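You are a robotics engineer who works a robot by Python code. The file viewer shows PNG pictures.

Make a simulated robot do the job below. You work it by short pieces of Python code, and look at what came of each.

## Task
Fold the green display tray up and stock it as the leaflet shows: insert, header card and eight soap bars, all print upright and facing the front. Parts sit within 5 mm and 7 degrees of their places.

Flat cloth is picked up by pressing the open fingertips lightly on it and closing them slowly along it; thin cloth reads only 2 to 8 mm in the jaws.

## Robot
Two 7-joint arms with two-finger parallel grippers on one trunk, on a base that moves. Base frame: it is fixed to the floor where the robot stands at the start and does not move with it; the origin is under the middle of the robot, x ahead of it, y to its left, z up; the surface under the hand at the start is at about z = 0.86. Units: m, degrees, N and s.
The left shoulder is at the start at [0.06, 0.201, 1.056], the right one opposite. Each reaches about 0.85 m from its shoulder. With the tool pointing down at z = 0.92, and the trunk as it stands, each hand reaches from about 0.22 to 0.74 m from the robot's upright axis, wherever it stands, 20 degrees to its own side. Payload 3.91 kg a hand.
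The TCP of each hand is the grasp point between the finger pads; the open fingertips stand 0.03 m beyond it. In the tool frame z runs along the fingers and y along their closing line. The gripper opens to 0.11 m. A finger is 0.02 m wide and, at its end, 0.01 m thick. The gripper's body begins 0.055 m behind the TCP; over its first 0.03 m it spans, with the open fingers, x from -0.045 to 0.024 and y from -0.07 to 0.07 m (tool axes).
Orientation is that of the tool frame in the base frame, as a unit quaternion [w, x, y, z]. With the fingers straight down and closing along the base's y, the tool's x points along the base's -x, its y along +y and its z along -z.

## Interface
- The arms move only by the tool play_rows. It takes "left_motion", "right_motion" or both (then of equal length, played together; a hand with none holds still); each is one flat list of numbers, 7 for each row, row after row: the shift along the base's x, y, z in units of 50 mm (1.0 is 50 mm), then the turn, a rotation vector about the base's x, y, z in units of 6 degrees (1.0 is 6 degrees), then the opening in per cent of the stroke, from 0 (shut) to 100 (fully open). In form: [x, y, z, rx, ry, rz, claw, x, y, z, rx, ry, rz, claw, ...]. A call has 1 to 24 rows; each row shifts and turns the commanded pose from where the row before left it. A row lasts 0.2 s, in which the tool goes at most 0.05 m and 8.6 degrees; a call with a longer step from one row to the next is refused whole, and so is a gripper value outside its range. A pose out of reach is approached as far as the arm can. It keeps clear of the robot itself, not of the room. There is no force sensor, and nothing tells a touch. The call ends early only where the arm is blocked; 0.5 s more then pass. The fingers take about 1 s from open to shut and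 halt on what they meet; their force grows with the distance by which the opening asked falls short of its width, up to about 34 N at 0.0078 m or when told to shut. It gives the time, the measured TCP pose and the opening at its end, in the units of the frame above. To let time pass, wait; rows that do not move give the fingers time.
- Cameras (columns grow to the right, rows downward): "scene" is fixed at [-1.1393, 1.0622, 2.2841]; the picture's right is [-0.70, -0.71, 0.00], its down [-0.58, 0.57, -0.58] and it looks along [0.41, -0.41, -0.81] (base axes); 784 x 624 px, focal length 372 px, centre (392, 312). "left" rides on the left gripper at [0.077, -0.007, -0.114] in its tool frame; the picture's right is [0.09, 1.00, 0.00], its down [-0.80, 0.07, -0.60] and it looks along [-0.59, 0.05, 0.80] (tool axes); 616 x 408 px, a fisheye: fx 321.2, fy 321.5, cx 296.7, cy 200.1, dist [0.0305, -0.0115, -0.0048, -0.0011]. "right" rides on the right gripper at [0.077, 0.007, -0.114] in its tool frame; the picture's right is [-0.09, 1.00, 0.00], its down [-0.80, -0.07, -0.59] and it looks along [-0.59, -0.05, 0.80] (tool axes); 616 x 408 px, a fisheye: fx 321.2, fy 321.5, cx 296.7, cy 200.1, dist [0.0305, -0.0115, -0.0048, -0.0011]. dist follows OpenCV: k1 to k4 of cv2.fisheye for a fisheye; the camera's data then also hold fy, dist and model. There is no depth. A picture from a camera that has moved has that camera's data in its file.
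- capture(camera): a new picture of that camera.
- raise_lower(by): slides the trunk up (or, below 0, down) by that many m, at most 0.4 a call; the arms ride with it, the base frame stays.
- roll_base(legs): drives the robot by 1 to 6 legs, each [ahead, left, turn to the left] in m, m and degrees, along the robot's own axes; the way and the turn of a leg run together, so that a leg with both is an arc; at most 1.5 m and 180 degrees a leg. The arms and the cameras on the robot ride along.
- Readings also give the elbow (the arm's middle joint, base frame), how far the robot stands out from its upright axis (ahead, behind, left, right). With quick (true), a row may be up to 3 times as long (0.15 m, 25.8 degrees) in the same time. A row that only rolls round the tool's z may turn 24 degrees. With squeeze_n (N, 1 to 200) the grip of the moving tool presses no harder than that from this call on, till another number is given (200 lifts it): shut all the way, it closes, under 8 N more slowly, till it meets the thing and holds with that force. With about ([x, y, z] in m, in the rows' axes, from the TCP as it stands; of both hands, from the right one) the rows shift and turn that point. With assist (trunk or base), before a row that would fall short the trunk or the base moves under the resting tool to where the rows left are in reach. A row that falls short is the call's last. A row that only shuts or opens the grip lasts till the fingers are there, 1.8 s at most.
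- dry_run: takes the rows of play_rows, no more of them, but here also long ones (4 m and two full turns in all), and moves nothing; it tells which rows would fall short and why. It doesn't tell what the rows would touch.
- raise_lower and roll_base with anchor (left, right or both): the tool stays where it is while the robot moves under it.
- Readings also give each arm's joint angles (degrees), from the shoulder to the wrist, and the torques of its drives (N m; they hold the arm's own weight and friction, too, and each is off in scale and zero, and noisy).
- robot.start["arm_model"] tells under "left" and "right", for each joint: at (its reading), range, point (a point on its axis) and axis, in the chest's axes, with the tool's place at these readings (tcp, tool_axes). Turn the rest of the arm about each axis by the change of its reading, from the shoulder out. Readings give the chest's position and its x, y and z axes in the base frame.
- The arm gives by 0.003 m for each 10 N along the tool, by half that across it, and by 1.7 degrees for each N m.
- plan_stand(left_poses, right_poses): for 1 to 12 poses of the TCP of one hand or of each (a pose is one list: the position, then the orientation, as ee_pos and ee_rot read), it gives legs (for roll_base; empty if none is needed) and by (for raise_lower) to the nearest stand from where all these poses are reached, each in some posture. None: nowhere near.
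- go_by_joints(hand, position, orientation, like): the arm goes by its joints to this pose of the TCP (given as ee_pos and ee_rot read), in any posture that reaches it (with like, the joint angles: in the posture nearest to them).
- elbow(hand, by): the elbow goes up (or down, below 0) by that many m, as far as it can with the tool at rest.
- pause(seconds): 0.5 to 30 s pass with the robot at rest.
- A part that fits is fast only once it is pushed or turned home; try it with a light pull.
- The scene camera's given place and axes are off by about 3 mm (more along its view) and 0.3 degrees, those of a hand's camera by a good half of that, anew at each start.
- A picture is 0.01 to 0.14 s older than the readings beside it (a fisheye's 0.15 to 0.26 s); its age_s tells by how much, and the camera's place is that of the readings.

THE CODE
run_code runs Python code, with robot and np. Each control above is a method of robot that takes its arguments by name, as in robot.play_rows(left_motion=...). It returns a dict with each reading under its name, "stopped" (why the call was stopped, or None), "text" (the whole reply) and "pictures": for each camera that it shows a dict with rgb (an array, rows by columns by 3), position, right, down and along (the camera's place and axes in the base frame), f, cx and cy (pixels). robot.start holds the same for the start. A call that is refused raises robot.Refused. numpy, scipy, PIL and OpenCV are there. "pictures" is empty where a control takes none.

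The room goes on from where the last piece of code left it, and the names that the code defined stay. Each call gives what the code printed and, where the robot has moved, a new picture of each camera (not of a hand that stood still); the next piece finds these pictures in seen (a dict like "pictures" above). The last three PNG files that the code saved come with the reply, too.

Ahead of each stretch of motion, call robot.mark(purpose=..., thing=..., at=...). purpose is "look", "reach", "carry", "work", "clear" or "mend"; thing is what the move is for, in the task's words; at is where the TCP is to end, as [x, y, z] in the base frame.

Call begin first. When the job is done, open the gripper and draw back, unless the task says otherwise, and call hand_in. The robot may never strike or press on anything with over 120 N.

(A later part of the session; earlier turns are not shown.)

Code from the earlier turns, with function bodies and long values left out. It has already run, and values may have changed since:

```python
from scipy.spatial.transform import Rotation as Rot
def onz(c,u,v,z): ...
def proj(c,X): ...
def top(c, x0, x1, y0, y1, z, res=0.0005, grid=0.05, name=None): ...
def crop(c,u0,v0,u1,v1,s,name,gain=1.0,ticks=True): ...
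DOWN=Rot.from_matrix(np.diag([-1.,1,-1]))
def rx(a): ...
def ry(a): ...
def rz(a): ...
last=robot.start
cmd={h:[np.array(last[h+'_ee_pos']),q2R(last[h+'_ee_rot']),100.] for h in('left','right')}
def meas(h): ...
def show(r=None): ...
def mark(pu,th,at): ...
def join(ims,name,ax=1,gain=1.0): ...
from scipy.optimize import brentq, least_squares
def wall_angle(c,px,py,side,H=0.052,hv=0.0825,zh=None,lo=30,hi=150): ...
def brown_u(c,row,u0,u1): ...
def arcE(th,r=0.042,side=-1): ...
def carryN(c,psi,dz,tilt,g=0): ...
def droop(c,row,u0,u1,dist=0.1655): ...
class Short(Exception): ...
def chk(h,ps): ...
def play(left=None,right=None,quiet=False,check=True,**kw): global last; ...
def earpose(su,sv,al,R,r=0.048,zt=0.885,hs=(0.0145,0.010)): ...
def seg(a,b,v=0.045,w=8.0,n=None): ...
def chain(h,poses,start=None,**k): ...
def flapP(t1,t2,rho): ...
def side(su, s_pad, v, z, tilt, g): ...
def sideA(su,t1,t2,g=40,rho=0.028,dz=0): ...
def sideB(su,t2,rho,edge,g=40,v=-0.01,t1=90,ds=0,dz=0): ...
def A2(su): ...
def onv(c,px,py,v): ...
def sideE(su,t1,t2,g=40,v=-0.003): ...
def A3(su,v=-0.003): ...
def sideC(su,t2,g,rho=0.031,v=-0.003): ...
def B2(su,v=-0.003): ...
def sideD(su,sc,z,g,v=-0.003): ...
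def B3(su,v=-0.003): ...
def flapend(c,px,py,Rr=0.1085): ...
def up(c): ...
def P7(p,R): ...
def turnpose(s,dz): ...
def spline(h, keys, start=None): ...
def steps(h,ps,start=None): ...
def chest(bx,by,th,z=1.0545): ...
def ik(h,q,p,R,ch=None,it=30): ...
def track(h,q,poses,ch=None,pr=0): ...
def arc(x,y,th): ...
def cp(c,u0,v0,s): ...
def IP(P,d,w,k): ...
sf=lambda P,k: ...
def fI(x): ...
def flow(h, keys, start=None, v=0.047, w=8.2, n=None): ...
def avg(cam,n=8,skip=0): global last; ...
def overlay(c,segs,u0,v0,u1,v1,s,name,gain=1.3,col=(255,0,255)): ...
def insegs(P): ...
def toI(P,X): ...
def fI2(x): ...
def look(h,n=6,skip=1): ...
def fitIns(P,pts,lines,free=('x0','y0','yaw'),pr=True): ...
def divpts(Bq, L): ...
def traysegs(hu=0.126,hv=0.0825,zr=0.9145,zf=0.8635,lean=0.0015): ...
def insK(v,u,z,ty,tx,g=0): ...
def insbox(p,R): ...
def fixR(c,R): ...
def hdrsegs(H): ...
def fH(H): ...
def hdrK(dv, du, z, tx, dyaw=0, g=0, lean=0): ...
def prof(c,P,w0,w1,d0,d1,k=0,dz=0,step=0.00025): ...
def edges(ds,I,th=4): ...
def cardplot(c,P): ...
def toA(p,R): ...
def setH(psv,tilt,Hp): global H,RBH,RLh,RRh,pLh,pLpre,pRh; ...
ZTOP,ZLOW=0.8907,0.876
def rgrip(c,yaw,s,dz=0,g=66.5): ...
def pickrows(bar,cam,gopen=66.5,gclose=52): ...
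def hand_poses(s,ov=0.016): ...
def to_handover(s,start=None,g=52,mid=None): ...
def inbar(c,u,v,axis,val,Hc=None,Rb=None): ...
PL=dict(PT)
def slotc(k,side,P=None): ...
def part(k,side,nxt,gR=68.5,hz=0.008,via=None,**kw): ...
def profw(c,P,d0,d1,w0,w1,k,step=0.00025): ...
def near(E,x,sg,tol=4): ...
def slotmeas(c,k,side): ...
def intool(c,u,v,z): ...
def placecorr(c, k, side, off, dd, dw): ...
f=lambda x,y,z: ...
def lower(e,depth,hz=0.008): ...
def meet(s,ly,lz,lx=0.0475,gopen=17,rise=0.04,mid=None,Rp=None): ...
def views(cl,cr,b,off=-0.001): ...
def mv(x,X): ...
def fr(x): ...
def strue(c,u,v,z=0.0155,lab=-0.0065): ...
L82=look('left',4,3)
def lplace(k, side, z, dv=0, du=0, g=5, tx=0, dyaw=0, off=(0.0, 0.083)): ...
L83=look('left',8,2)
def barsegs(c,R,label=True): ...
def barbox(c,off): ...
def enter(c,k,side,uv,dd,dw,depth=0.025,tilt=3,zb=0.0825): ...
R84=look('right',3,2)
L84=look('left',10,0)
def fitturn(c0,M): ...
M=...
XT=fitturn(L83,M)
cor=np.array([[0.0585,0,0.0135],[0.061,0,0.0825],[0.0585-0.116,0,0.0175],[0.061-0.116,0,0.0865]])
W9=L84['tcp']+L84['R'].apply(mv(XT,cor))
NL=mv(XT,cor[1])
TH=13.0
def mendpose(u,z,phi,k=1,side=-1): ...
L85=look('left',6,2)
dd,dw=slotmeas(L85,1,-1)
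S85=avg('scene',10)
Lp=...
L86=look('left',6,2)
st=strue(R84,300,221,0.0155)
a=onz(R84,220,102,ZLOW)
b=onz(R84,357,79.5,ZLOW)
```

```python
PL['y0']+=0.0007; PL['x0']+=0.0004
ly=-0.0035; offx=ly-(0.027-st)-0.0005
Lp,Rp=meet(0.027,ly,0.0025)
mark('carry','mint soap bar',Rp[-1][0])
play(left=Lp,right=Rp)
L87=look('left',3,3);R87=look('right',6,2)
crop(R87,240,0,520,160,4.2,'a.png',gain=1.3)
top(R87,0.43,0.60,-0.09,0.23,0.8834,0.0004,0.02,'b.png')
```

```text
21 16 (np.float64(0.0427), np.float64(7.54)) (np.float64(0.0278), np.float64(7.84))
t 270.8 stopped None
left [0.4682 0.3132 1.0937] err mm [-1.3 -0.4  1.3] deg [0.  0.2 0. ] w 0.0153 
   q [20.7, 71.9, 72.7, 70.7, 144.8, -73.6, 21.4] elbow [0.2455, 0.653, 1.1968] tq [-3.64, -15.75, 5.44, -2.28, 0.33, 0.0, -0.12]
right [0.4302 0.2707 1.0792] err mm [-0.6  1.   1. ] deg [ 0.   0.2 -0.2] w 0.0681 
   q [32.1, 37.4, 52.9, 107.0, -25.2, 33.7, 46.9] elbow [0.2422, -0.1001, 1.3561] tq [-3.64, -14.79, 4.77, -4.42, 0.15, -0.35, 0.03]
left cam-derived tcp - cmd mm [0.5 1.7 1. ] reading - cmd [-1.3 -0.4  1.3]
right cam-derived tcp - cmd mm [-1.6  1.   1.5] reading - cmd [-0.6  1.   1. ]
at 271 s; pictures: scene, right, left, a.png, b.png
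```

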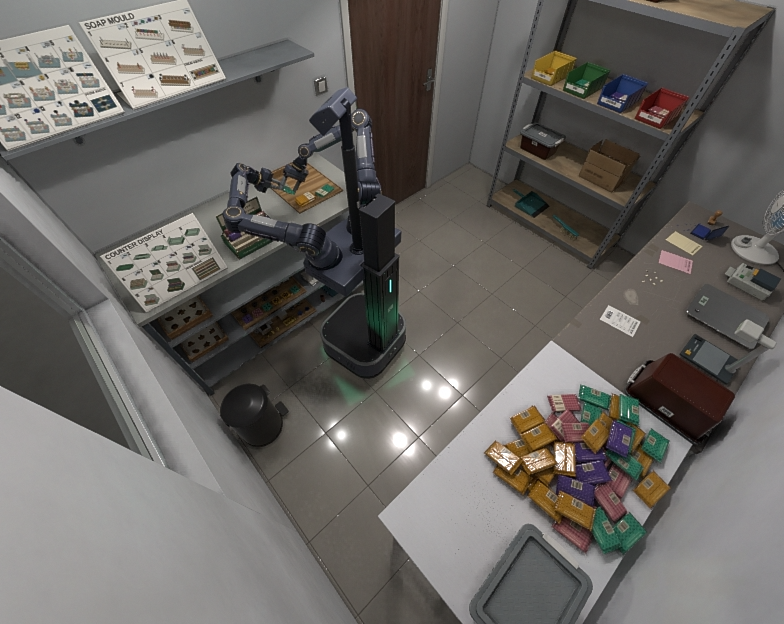

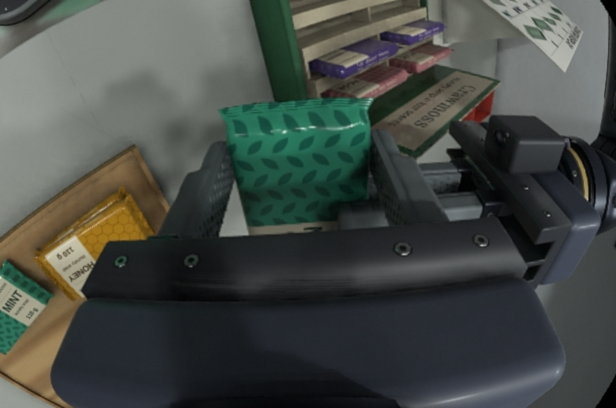

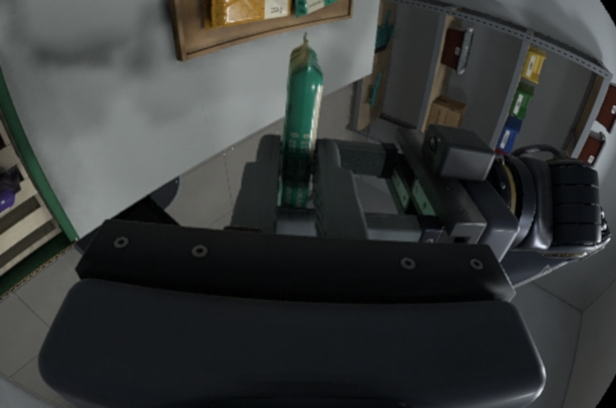

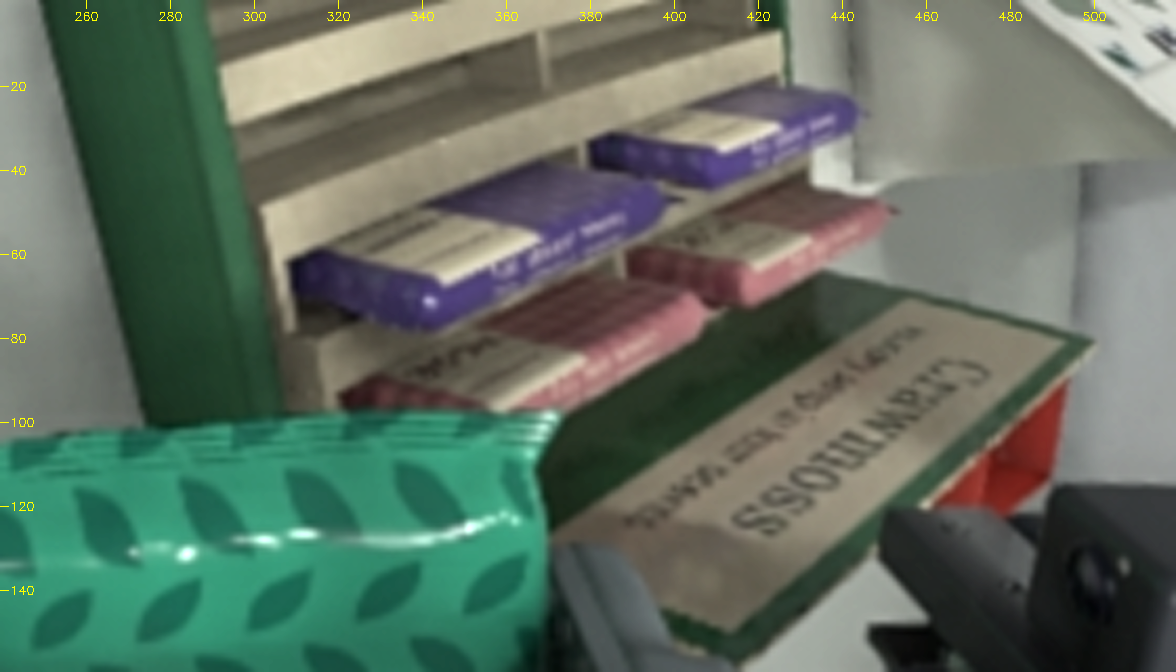

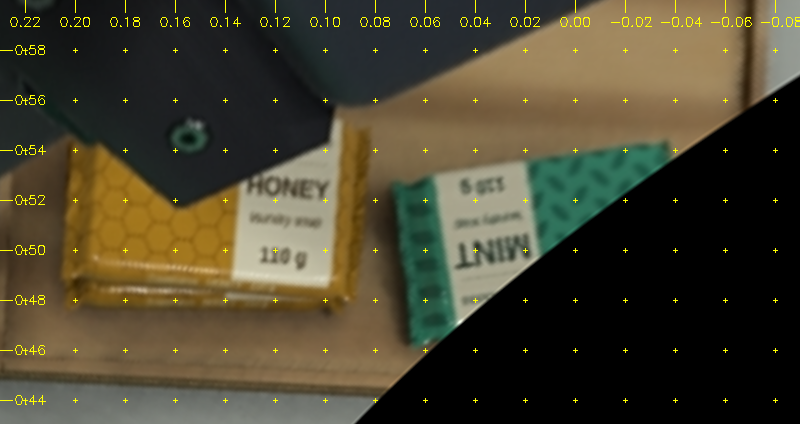

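```python
bar6=dict(c=np.array([0.508,0.0046,ZLOW]),yaw=188.6,s=0.027,hz=0.032)
Lp,Rp=part(2,1,bar6,gR=70,off=(offx,0.0825),dv=0.0003,du=0.0005,tx=6); print(len(Lp),len(Rp),steps('left',Lp),steps('right',Rp))
mark('carry','mint soap bar',lplace(2,1,-0.025)[0])
play(left=Lp,right=Rp)
L88=look('left',8,2);R88=look('right',6,2)
views(L88,R88,bar6,offx)
dd,dw=slotmeas(L88,2,1)
```

```text
18 19 (np.float64(0.0358), np.float64(8.06)) (np.float64(0.0291), np.float64(7.85))
t 275.5 stopped None
left [0.4348 0.5878 1.0017] err mm [0.3 0.2 0.7] deg [ 0.   0.1 -0. ] w 0.0153 
   q [37.7, 60.9, 66.9, 85.7, 101.1, -87.6, -61.9] elbow [0.161, 0.7226, 1.2364] tq [-5.6, -16.1, 6.01, -2.57, 0.03, -0.08, -0.04]
right [ 0.5108 -0.0233  0.9301] err mm [-1.2 -1.2 -0.6] deg [-0.   0.2 -0. ] w 0.0774 
   q [52.7, 58.3, 57.8, 85.0, -72.4, 72.5, -67.1] elbow [0.253, -0.1797, 1.2293] tq [-4.54, -18.23, 5.73, -1.98, 0.04, 0.08, 0.1]
left cam-derived tcp - cmd mm [-0.5  1.6  1.1] reading - cmd [0.3 0.2 0.7]
right cam-derived tcp - cmd mm [-2.1 -0.3 -1.2] reading - cmd [-1.2 -1.2 -0.6]
slot edge offsets mm: d [ 0.27  0.02 -0.01] w [-0.98 -0.77]
at 276 s; pictures: scene, right, left, a.png, b.png
```

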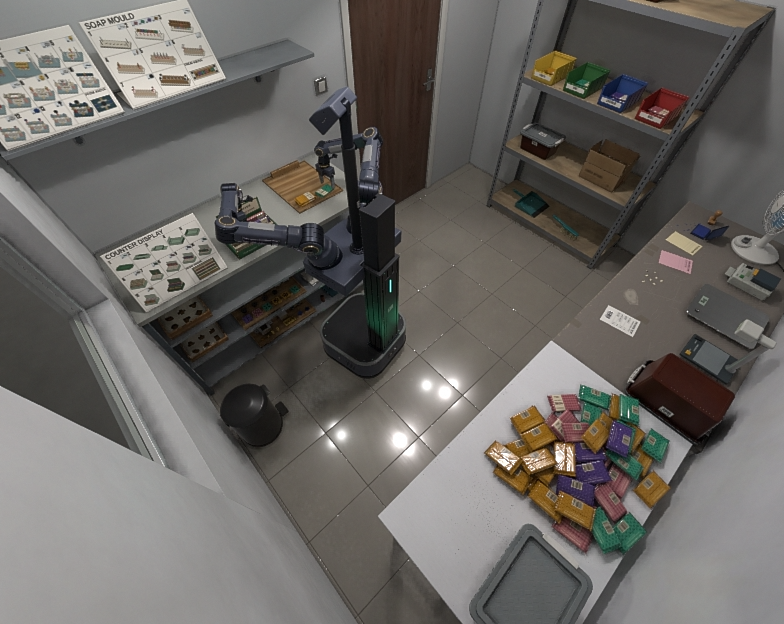

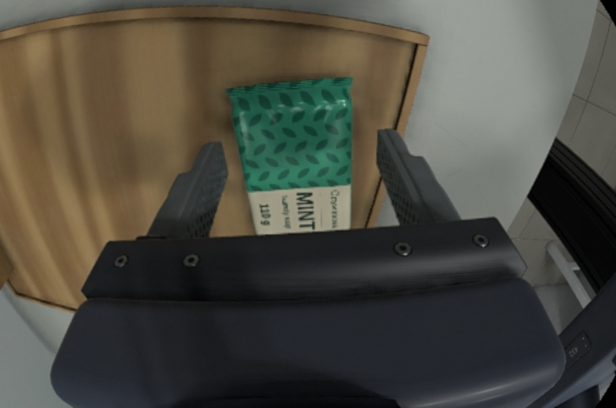

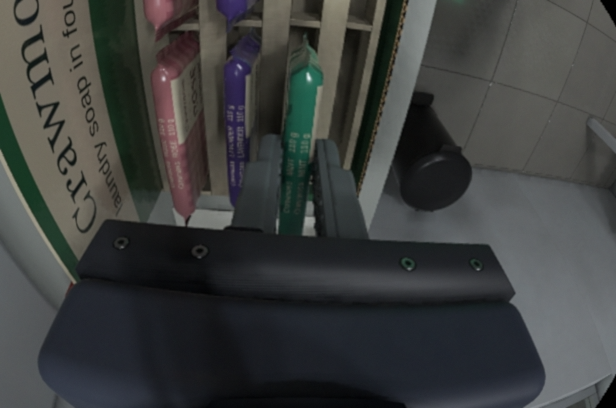

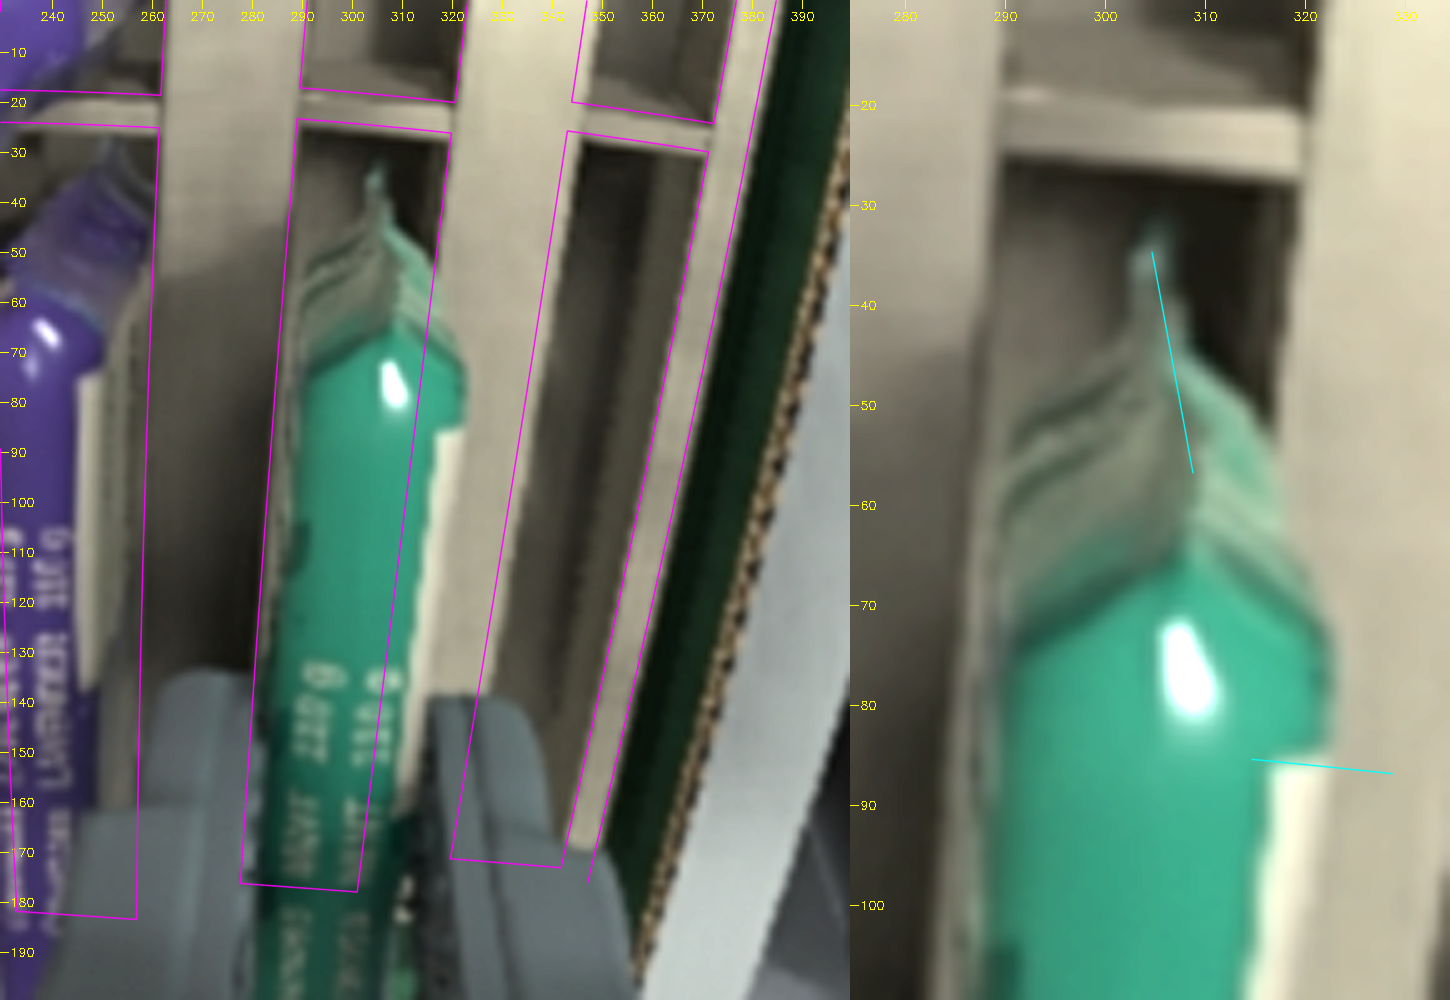

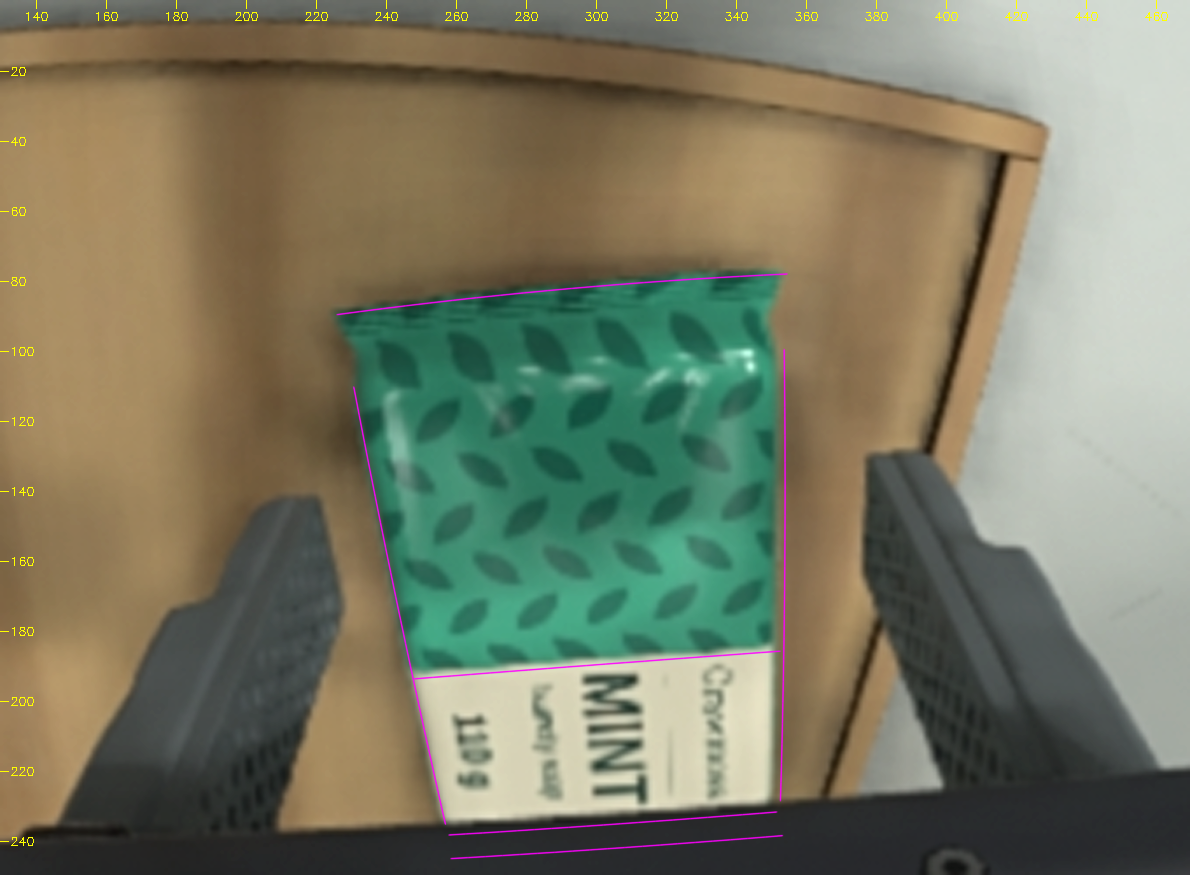

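```python
def enter(c,k,side,uv,dd,dw,depth=0.025,tilt=6,zb=0.0825):
    ev,eu=rz(PL['yaw']-180).apply([1,0,0]),rz(PL['yaw']-180).apply([0,1,0])
    kt=intool(c,*uv,zb); kt[1]=0; K=c['tcp']+c['R'].apply(kt)
    E=slotc(k,side)+rz(PL['yaw']).apply([dd,dw,0])-0.05985*eu
    gap=(K-E)@eu; xe=(E-K)@ev; h=K[2]-E[2]
    print('corner in tool',np.round(kt,4),'gap mm %.1f  x correction mm %.1f  height mm %.1f'%(gap*1e3,xe*1e3,h*1e3))
    p,R,g=cmd['left']; K0=p+R.apply(kt); o=[]; g0=float(np.clip(gap,0.003,0.005))
    for gp,z,t in((g0,h-0.004,tilt),(g0,-0.002,tilt),(0.0005,-0.005,tilt),(-0.001,-0.006,tilt-0.5),(-0.001,-0.008,3.8),(-0.0008,-0.011,2.2),(0.0002,-0.016,0.5),(0.0012,-0.021,0),(0.0015,-depth,0)):
        Rn=Rot.from_rotvec(ev*np.radians(t-tilt))*R
        o.append([K0+(gp-gap)*eu+xe*ev+[0,0,z-h]-Rn.apply(kt),Rn,g])
    return o
def putin(Lp,Rp=None):
    if Rp: Rp=[Rp[0]]*(6-len(Rp)+1)+Rp
    play(left=Lp[:6],right=Rp[:6] if Rp else None,quiet=True)
    ez=meas('left')[0][2]-cmd['left'][0][2]; print('half-way z error mm',round(ez*1e3,1),'tq',last['left_joint torques'])
    if ez>0.0028 : show(); return False
    play(left=Lp[6:],right=[Rp[-1]] if Rp else None); return True
Lp=enter(L88,2,1,(306,31),dd,dw)
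bar6.update(c=np.array([0.5086,0.0036,ZLOW]))
Rp=pickrows(bar6,R88,gopen=70)
mark('carry','mint soap bar',Lp[-1][0])
ok=putin(Lp,Rp)
L89=look('left',3,2);R89=look('right',3,2)
join([crop(L89,170,0,420,250,2.4,'t.png',gain=1.6),overlay(R89,barsegs(bar6['c'],rz(bar6['yaw'])),170,0,420,250,2.4,'t.png',gain=1.3)],'a.png')
```

```text
corner in tool [0.0546 0.     0.0825] gap mm 1.2  x correction mm 0.4  height mm 8.9
half-way z error mm -0.5 tq [-5.96, -15.64, 6.45, -1.46, 0.25, 0.45, 0.06]
t 278.6 stopped None
left [0.4369 0.5967 0.9618] err mm [ 1.6 -0.1 -0.1] deg [ 0.   0.2 -0.2] w 0.0153 
   q [41.3, 65.2, 66.4, 83.9, 101.8, -82.9, -66.0] elbow [0.1573, 0.7336, 1.2025] tq [-5.14, -16.17, 6.14, -1.62, -0.11, 0.32, -0.01]
right [ 0.5138 -0.0239  0.8996] err mm [-1.  -1.2  0.9] deg [-0.   0.2 -0. ] w 0.0683 
   q [52.2, 61.4, 55.0, 83.8, -74.4, 69.7, -67.0] elbow [0.2619, -0.1789, 1.2132] tq [-4.55, -18.01, 5.77, -1.47, -0.03, 0.03, 0.01]
left cam-derived tcp - cmd mm [2.2 0.4 0.2] reading - cmd [ 1.6 -0.1 -0.1]
right cam-derived tcp - cmd mm [-1.6 -1.2 -0.4] reading - cmd [-1.  -1.2  0.9]
at 279 s; pictures: scene, right, left, t.png, a.png
```

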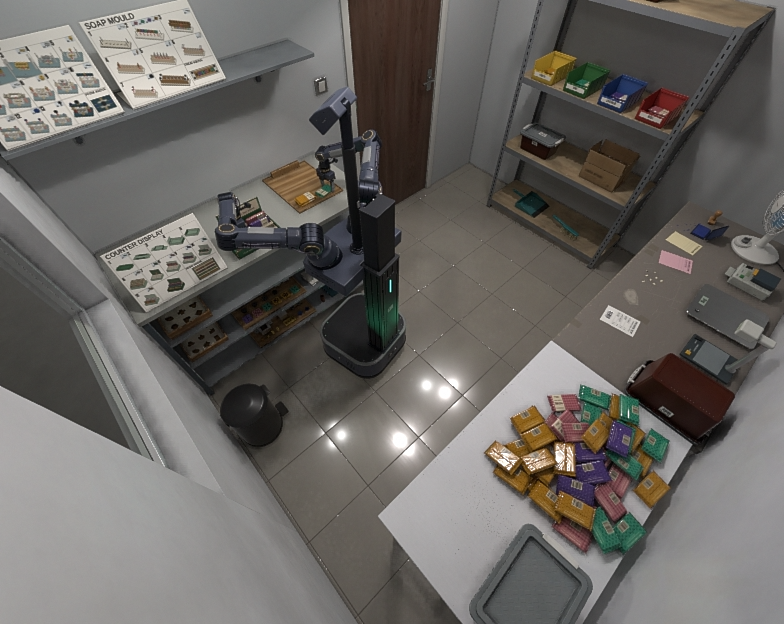

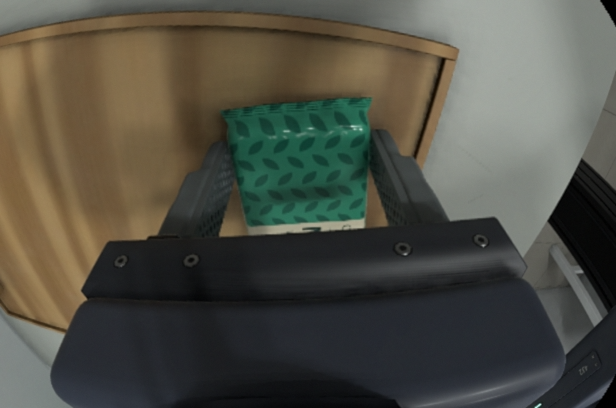

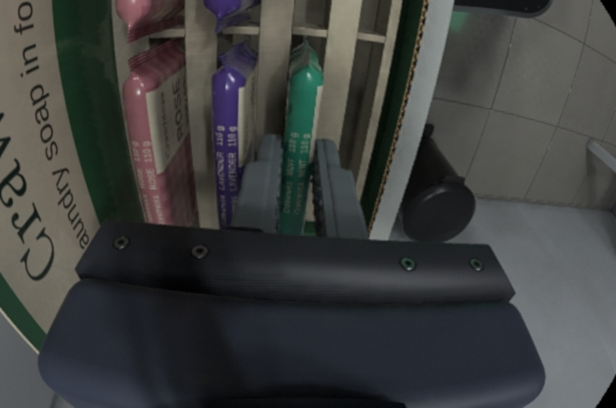

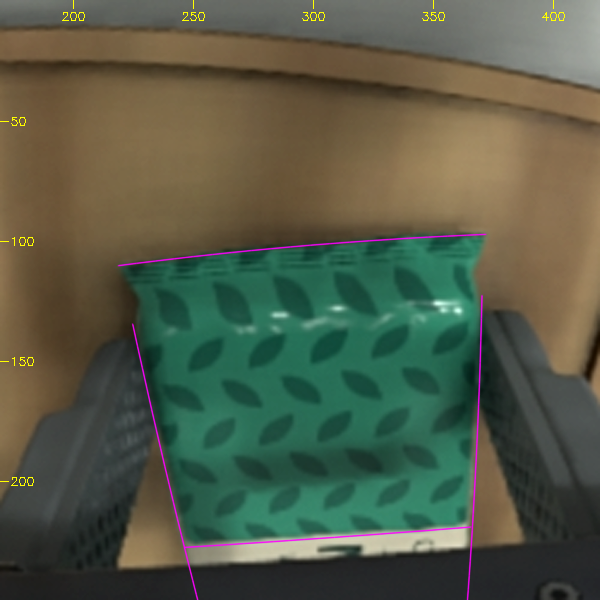

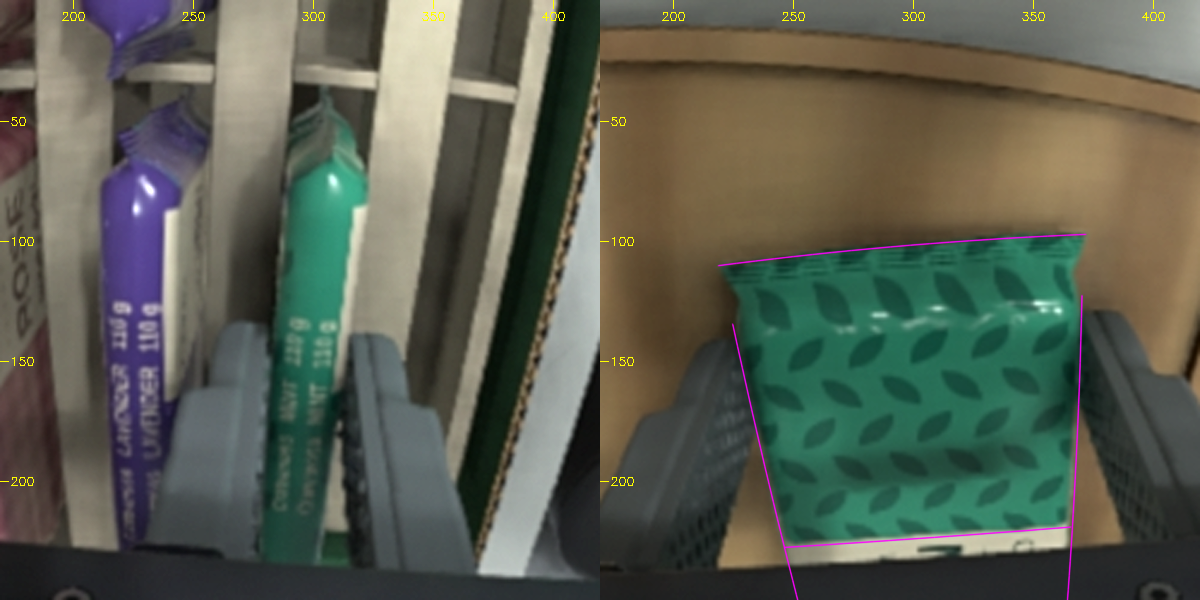

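```python
st=strue(R89,300,222,0.015); ly=-0.0035; offx=ly-(0.027-st)-0.0005; print(st,offx)
Lp,Rp=meet(0.027,ly,0.0025)
mark('carry','mint soap bar',Rp[-1][0])
play(left=Lp,right=Rp)
assert 0.0135<last['left_grip_width']<0.017 and 0.066<last['right_grip_width']<0.07
R90=look('right',4,2); crop(R90,240,0,520,160,3.5,'c.png',gain=1.3)
bar7=dict(c=np.array([0.5157,0.144,ZTOP]),yaw=-4.3,s=0.027,hz=0.028)
Lp,Rp=part(2,-1,bar7,gR=70,off=(offx,0.0825),dv=0.0003,du=0.002,tx=6); print(len(Lp),len(Rp),steps('left',Lp),steps('right',Rp))
mark('carry','mint soap bar',lplace(2,-1,-0.025)[0])
play(left=Lp,right=Rp)
L91=look('left',8,2);R91=look('right',6,2)
views(L91,R91,bar7,offx)
dd,dw=slotmeas(L91,2,-1)
```

```text
0.026743146276939425 -0.004256853723060575
21 16 (np.float64(0.0458), np.float64(7.99)) (np.float64(0.028), np.float64(8.11))
t 284.1 stopped None
left [0.4714 0.3138 1.091 ] err mm [ 1.9  0.2 -1.4] deg [ 0.2  0.  -0. ] w 0.0153 
   q [20.9, 73.6, 74.9, 70.3, 141.9, -74.7, 22.3] elbow [0.2447, 0.6523, 1.1935] tq [-6.77, -16.71, 7.06, -0.55, 1.3, 0.53, -0.02]
right [0.43   0.2691 1.0764] err mm [-0.8 -0.6 -1.8] deg [ 0.2  0.2 -0.4] w 0.0683 
   q [34.6, 39.5, 56.4, 107.4, -30.3, 34.2, 50.9] elbow [0.2461, -0.109, 1.344] tq [-4.13, -13.22, 5.41, -3.4, 0.3, -0.6, 0.04]
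right cam-derived tcp - cmd mm [-2.  -0.1 -0.5] reading - cmd [-0.8 -0.6 -1.8]
18 16 (np.float64(0.0268), np.float64(8.06)) (np.float64(0.028), np.float64(8.17))
t 288.4 stopped None
left [0.4297 0.4666 1.0003] err mm [ 0.7  0.2 -0.8] deg [ 0.1  0.1 -0.2] w 0.0153 
   q [24.9, 65.6, 67.1, 89.9, 100.6, -90.3, -44.7] elbow [0.2179, 0.6739, 1.227] tq [-5.21, -15.67, 6.18, -1.6, -0.07, 0.01, 0.04]
right [0.5181 0.17   0.9408] err mm [ 0.4 -0.9 -0.6] deg [-0.1 -0.2 -0.3] w 0.0773 
   q [5.4, 51.5, 13.1, 82.8, -38.6, 54.1, 132.3] elbow [0.3135, 0.0139, 1.3303] tq [-5.28, -17.66, 3.23, -3.78, 0.04, 0.0, 0.03]
left cam-derived tcp - cmd mm [ 0.   0.8 -0.1] reading - cmd [ 0.7  0.2 -0.8]
right cam-derived tcp - cmd mm [-1.8 -0.2  0.2] reading - cmd [ 0.4 -0.9 -0.6]
slot edge offsets mm: d [-2.19 -2.76 -3.01] w [-0.56  2.77]
at 288 s; pictures: scene, right, left, c.png, a.png, b.png
```

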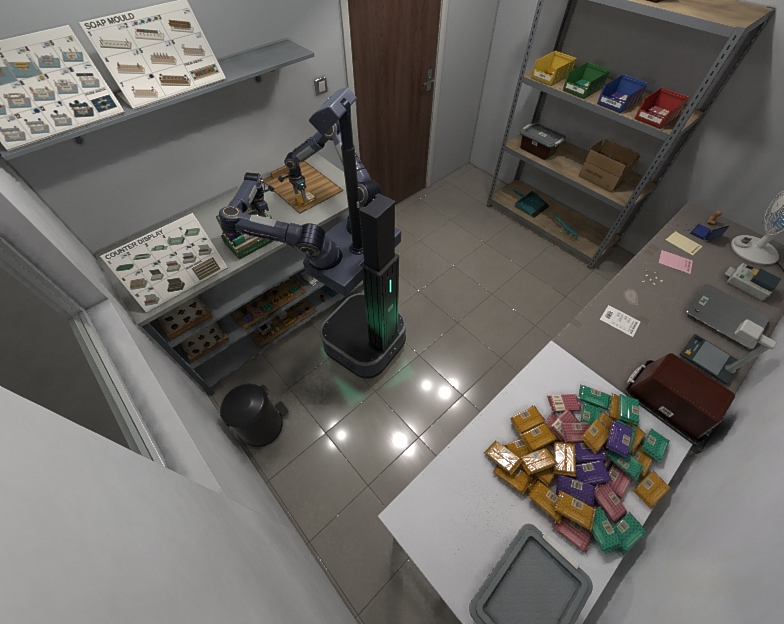

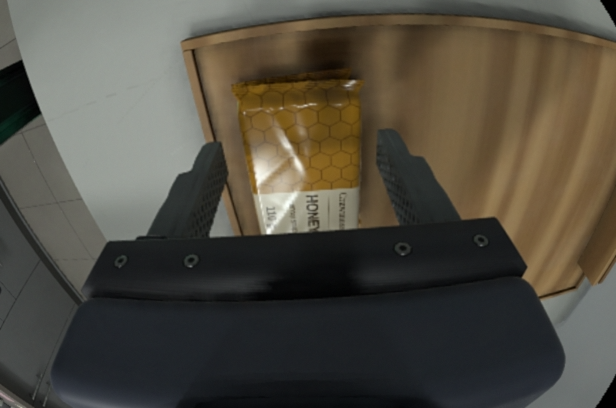

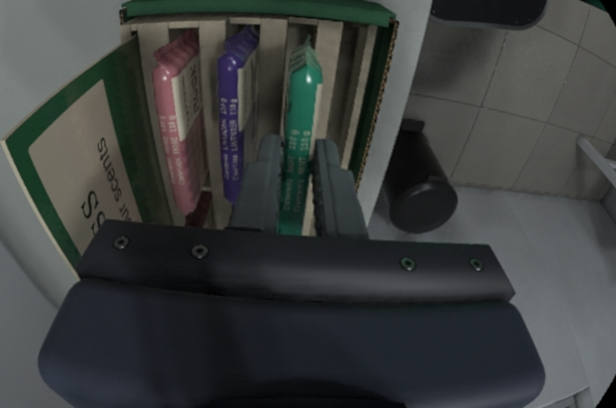

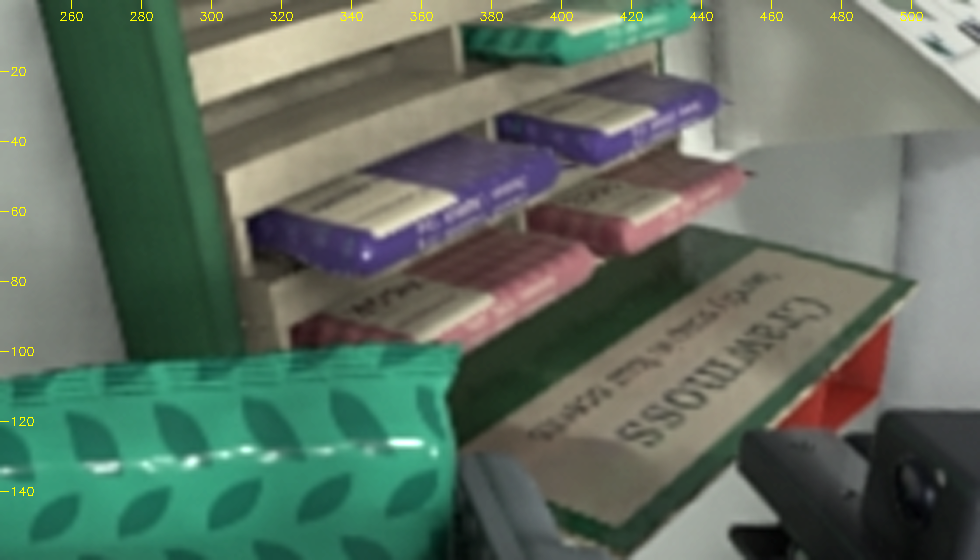

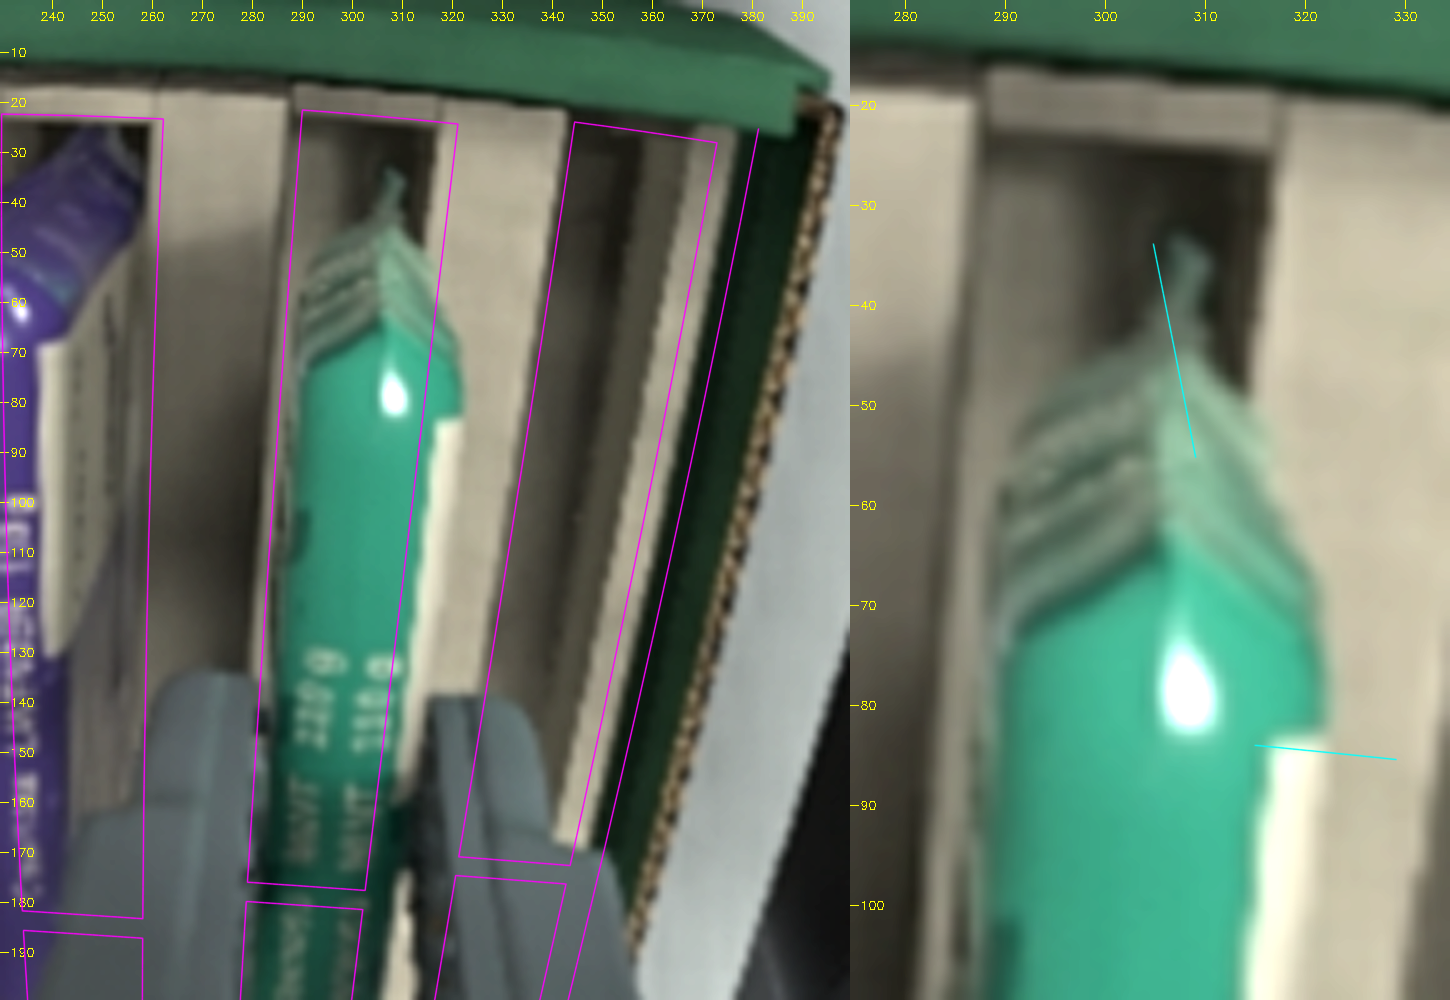

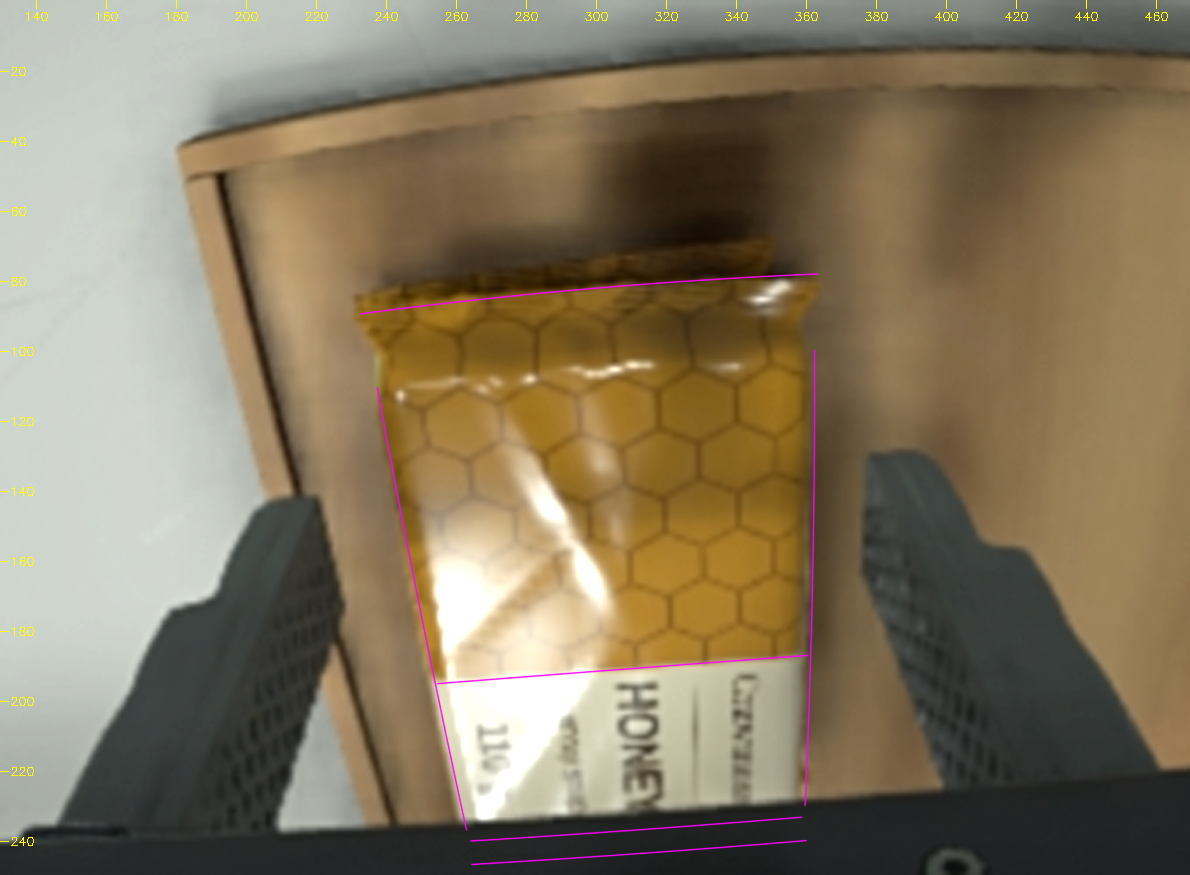

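```python
PL['x0']+=0.0025; dd,_=slotmeas(L91,2,-1); dd+=0.0002; dw=-0.0006
Lp=enter(L91,2,-1,(307.5,32.7),dd,dw)
bar7.update(c=np.array([0.5152,0.144,ZTOP]))
Rp=pickrows(bar7,R91,gopen=70)
mark('carry','mint soap bar',Lp[-1][0])
ok=putin(Lp,Rp)
L92=look('left',3,2);R92=look('right',3,2)
join([crop(L92,170,0,420,250,2.4,'t.png',gain=1.6),overlay(R92,barsegs(bar7['c'],rz(bar7['yaw'])),170,0,420,250,2.4,'t.png',gain=1.3)],'a.png')
```

```text
slot edge offsets mm: d [ 0.31 -0.26 -0.51] w [-0.5   2.79]
corner in tool [0.0541 0.     0.0825] gap mm 3.8  x correction mm 2.4  height mm 7.8
half-way z error mm -0.2 tq [-5.16, -15.99, 6.64, -2.33, -0.21, 0.66, -0.12]
t 290.8 stopped None
left [0.4319 0.4733 0.9629] err mm [ 0.1  0.3 -0.2] deg [0.  0.2 0.3] w 0.0153 
   q [29.6, 69.6, 67.4, 89.7, 99.8, -85.2, -47.3] elbow [0.2108, 0.6924, 1.1941] tq [-5.65, -15.09, 6.61, -2.15, -0.32, 0.57, -0.02]
right [0.5193 0.1701 0.9134] err mm [ 0.2 -1.  -0. ] deg [-0.2 -0.2 -0.2] w 0.0683 
   q [5.5, 54.4, 11.7, 82.2, -39.3, 51.4, 132.5] elbow [0.3199, 0.0206, 1.3158] tq [-5.43, -17.43, 3.26, -4.1, 0.05, 0.07, 0.02]
left cam-derived tcp - cmd mm [ 1.6  0.8 -2. ] reading - cmd [ 0.1  0.3 -0.2]
right cam-derived tcp - cmd mm [-1.2 -1.8 -0.1] reading - cmd [ 0.2 -1.  -0. ]
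at 291 s; pictures: scene, right, left, t.png, a.png
```

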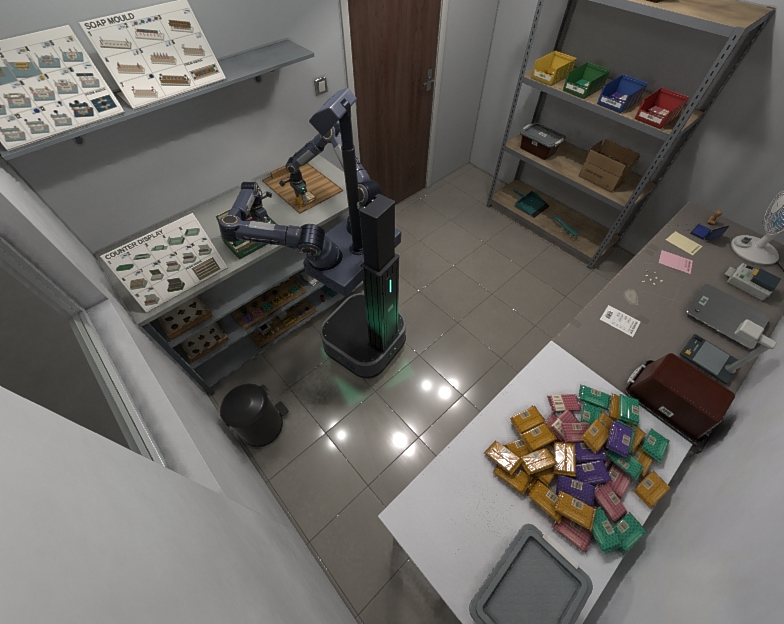

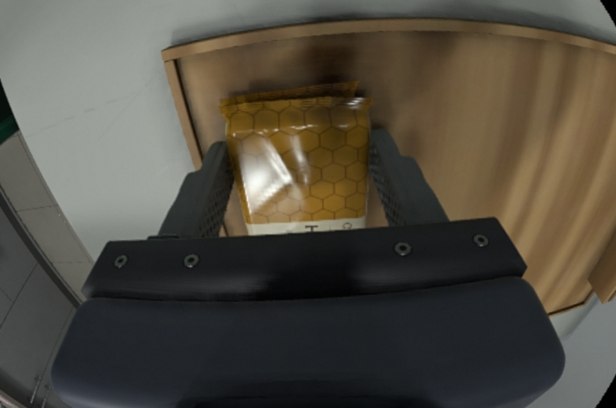

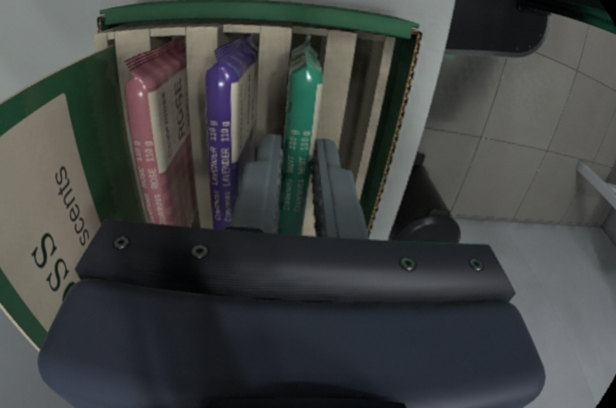

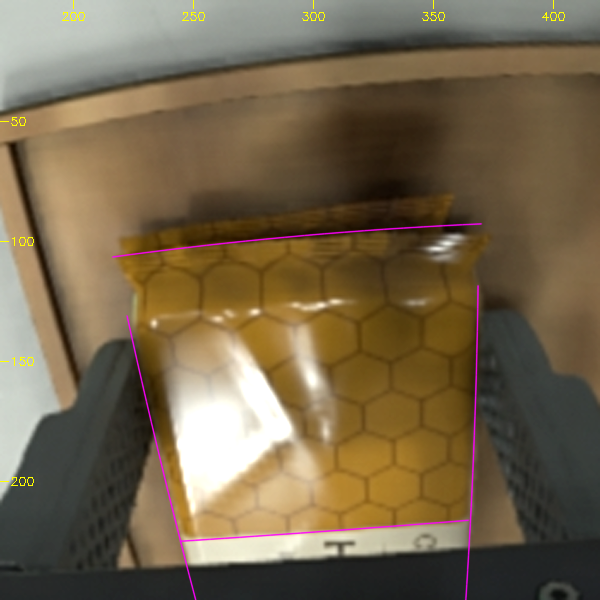

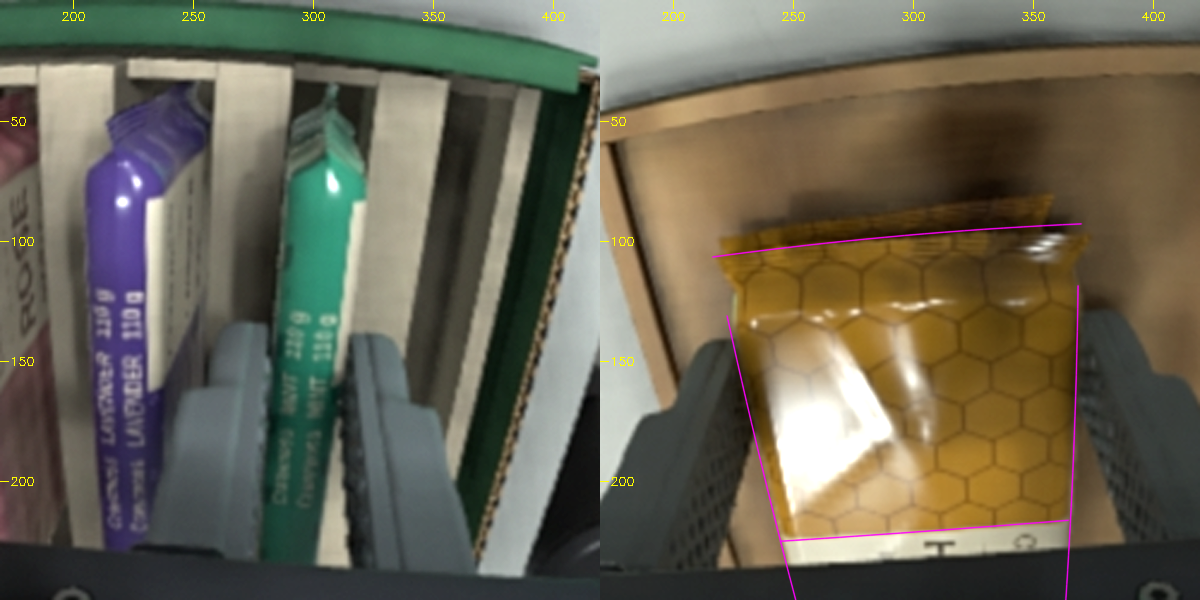

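```python
st=strue(R92,300,220.5,0.015); ly=-0.0035; offx=ly-(0.027-st)-0.0003; print(st,offx)
a=onz(R92,220,99,ZLOW);b=onz(R92,357,80.5,ZLOW); yw=np.degrees(np.arctan2(*((b-a)[[1,0]]))); print(a,b,yw)
bar8=dict(c=(a+b)/2+rz(yw).apply([0,-0.0575,0]),yaw=yw,s=0.027,hz=0.032); print(bar8)
Lp,Rp=meet(0.027,ly,0.0025)
mark('carry','honey soap bar',Rp[-1][0])
play(left=Lp,right=Rp)
assert 0.0135<last['left_grip_width']<0.017 and 0.066<last['right_grip_width']<0.07
R93=look('right',4,2); crop(R93,240,0,520,160,3.5,'c.png',gain=1.3)
top(R93,0.43,0.60,-0.09,0.23,0.8834,0.0004,0.02,'b.png')
```

```text
0.02484032545388197 -0.005959674546118029
[0.4834 0.2028 0.876 ] [0.5508 0.2007 0.876 ] -1.8287146127771499
{'c': array([0.5153, 0.1443, 0.876 ]), 'yaw': np.float64(-1.8287146127771499), 's': 0.027, 'hz': 0.032}
21 14 (np.float64(0.0457), np.float64(7.98)) (np.float64(0.0273), np.float64(7.64))
t 295.9 stopped None
left [0.4711 0.3138 1.0928] err mm [1.6 0.2 0.4] deg [-0.2  0.1  0.1] w 0.0153 
   q [20.8, 73.0, 74.8, 70.1, 142.9, -74.6, 22.4] elbow [0.2454, 0.646, 1.1906] tq [-4.24, -15.5, 5.15, -1.55, 0.21, 0.06, -0.09]
right [0.4306 0.2686 1.0791] err mm [-0.2 -1.1  0.9] deg [ 0.2  0.3 -0.3] w 0.0683 
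   q [35.6, 40.1, 58.8, 106.8, -32.0, 36.1, 52.3] elbow [0.2489, -0.1119, 1.3362] tq [-4.16, -14.04, 5.74, -4.66, 0.3, -0.6, 0.06]
right cam-derived tcp - cmd mm [-0.6  0.1  1.2] reading - cmd [-0.2 -1.1  0.9]
at 296 s; pictures: scene, right, left, c.png, b.png
```

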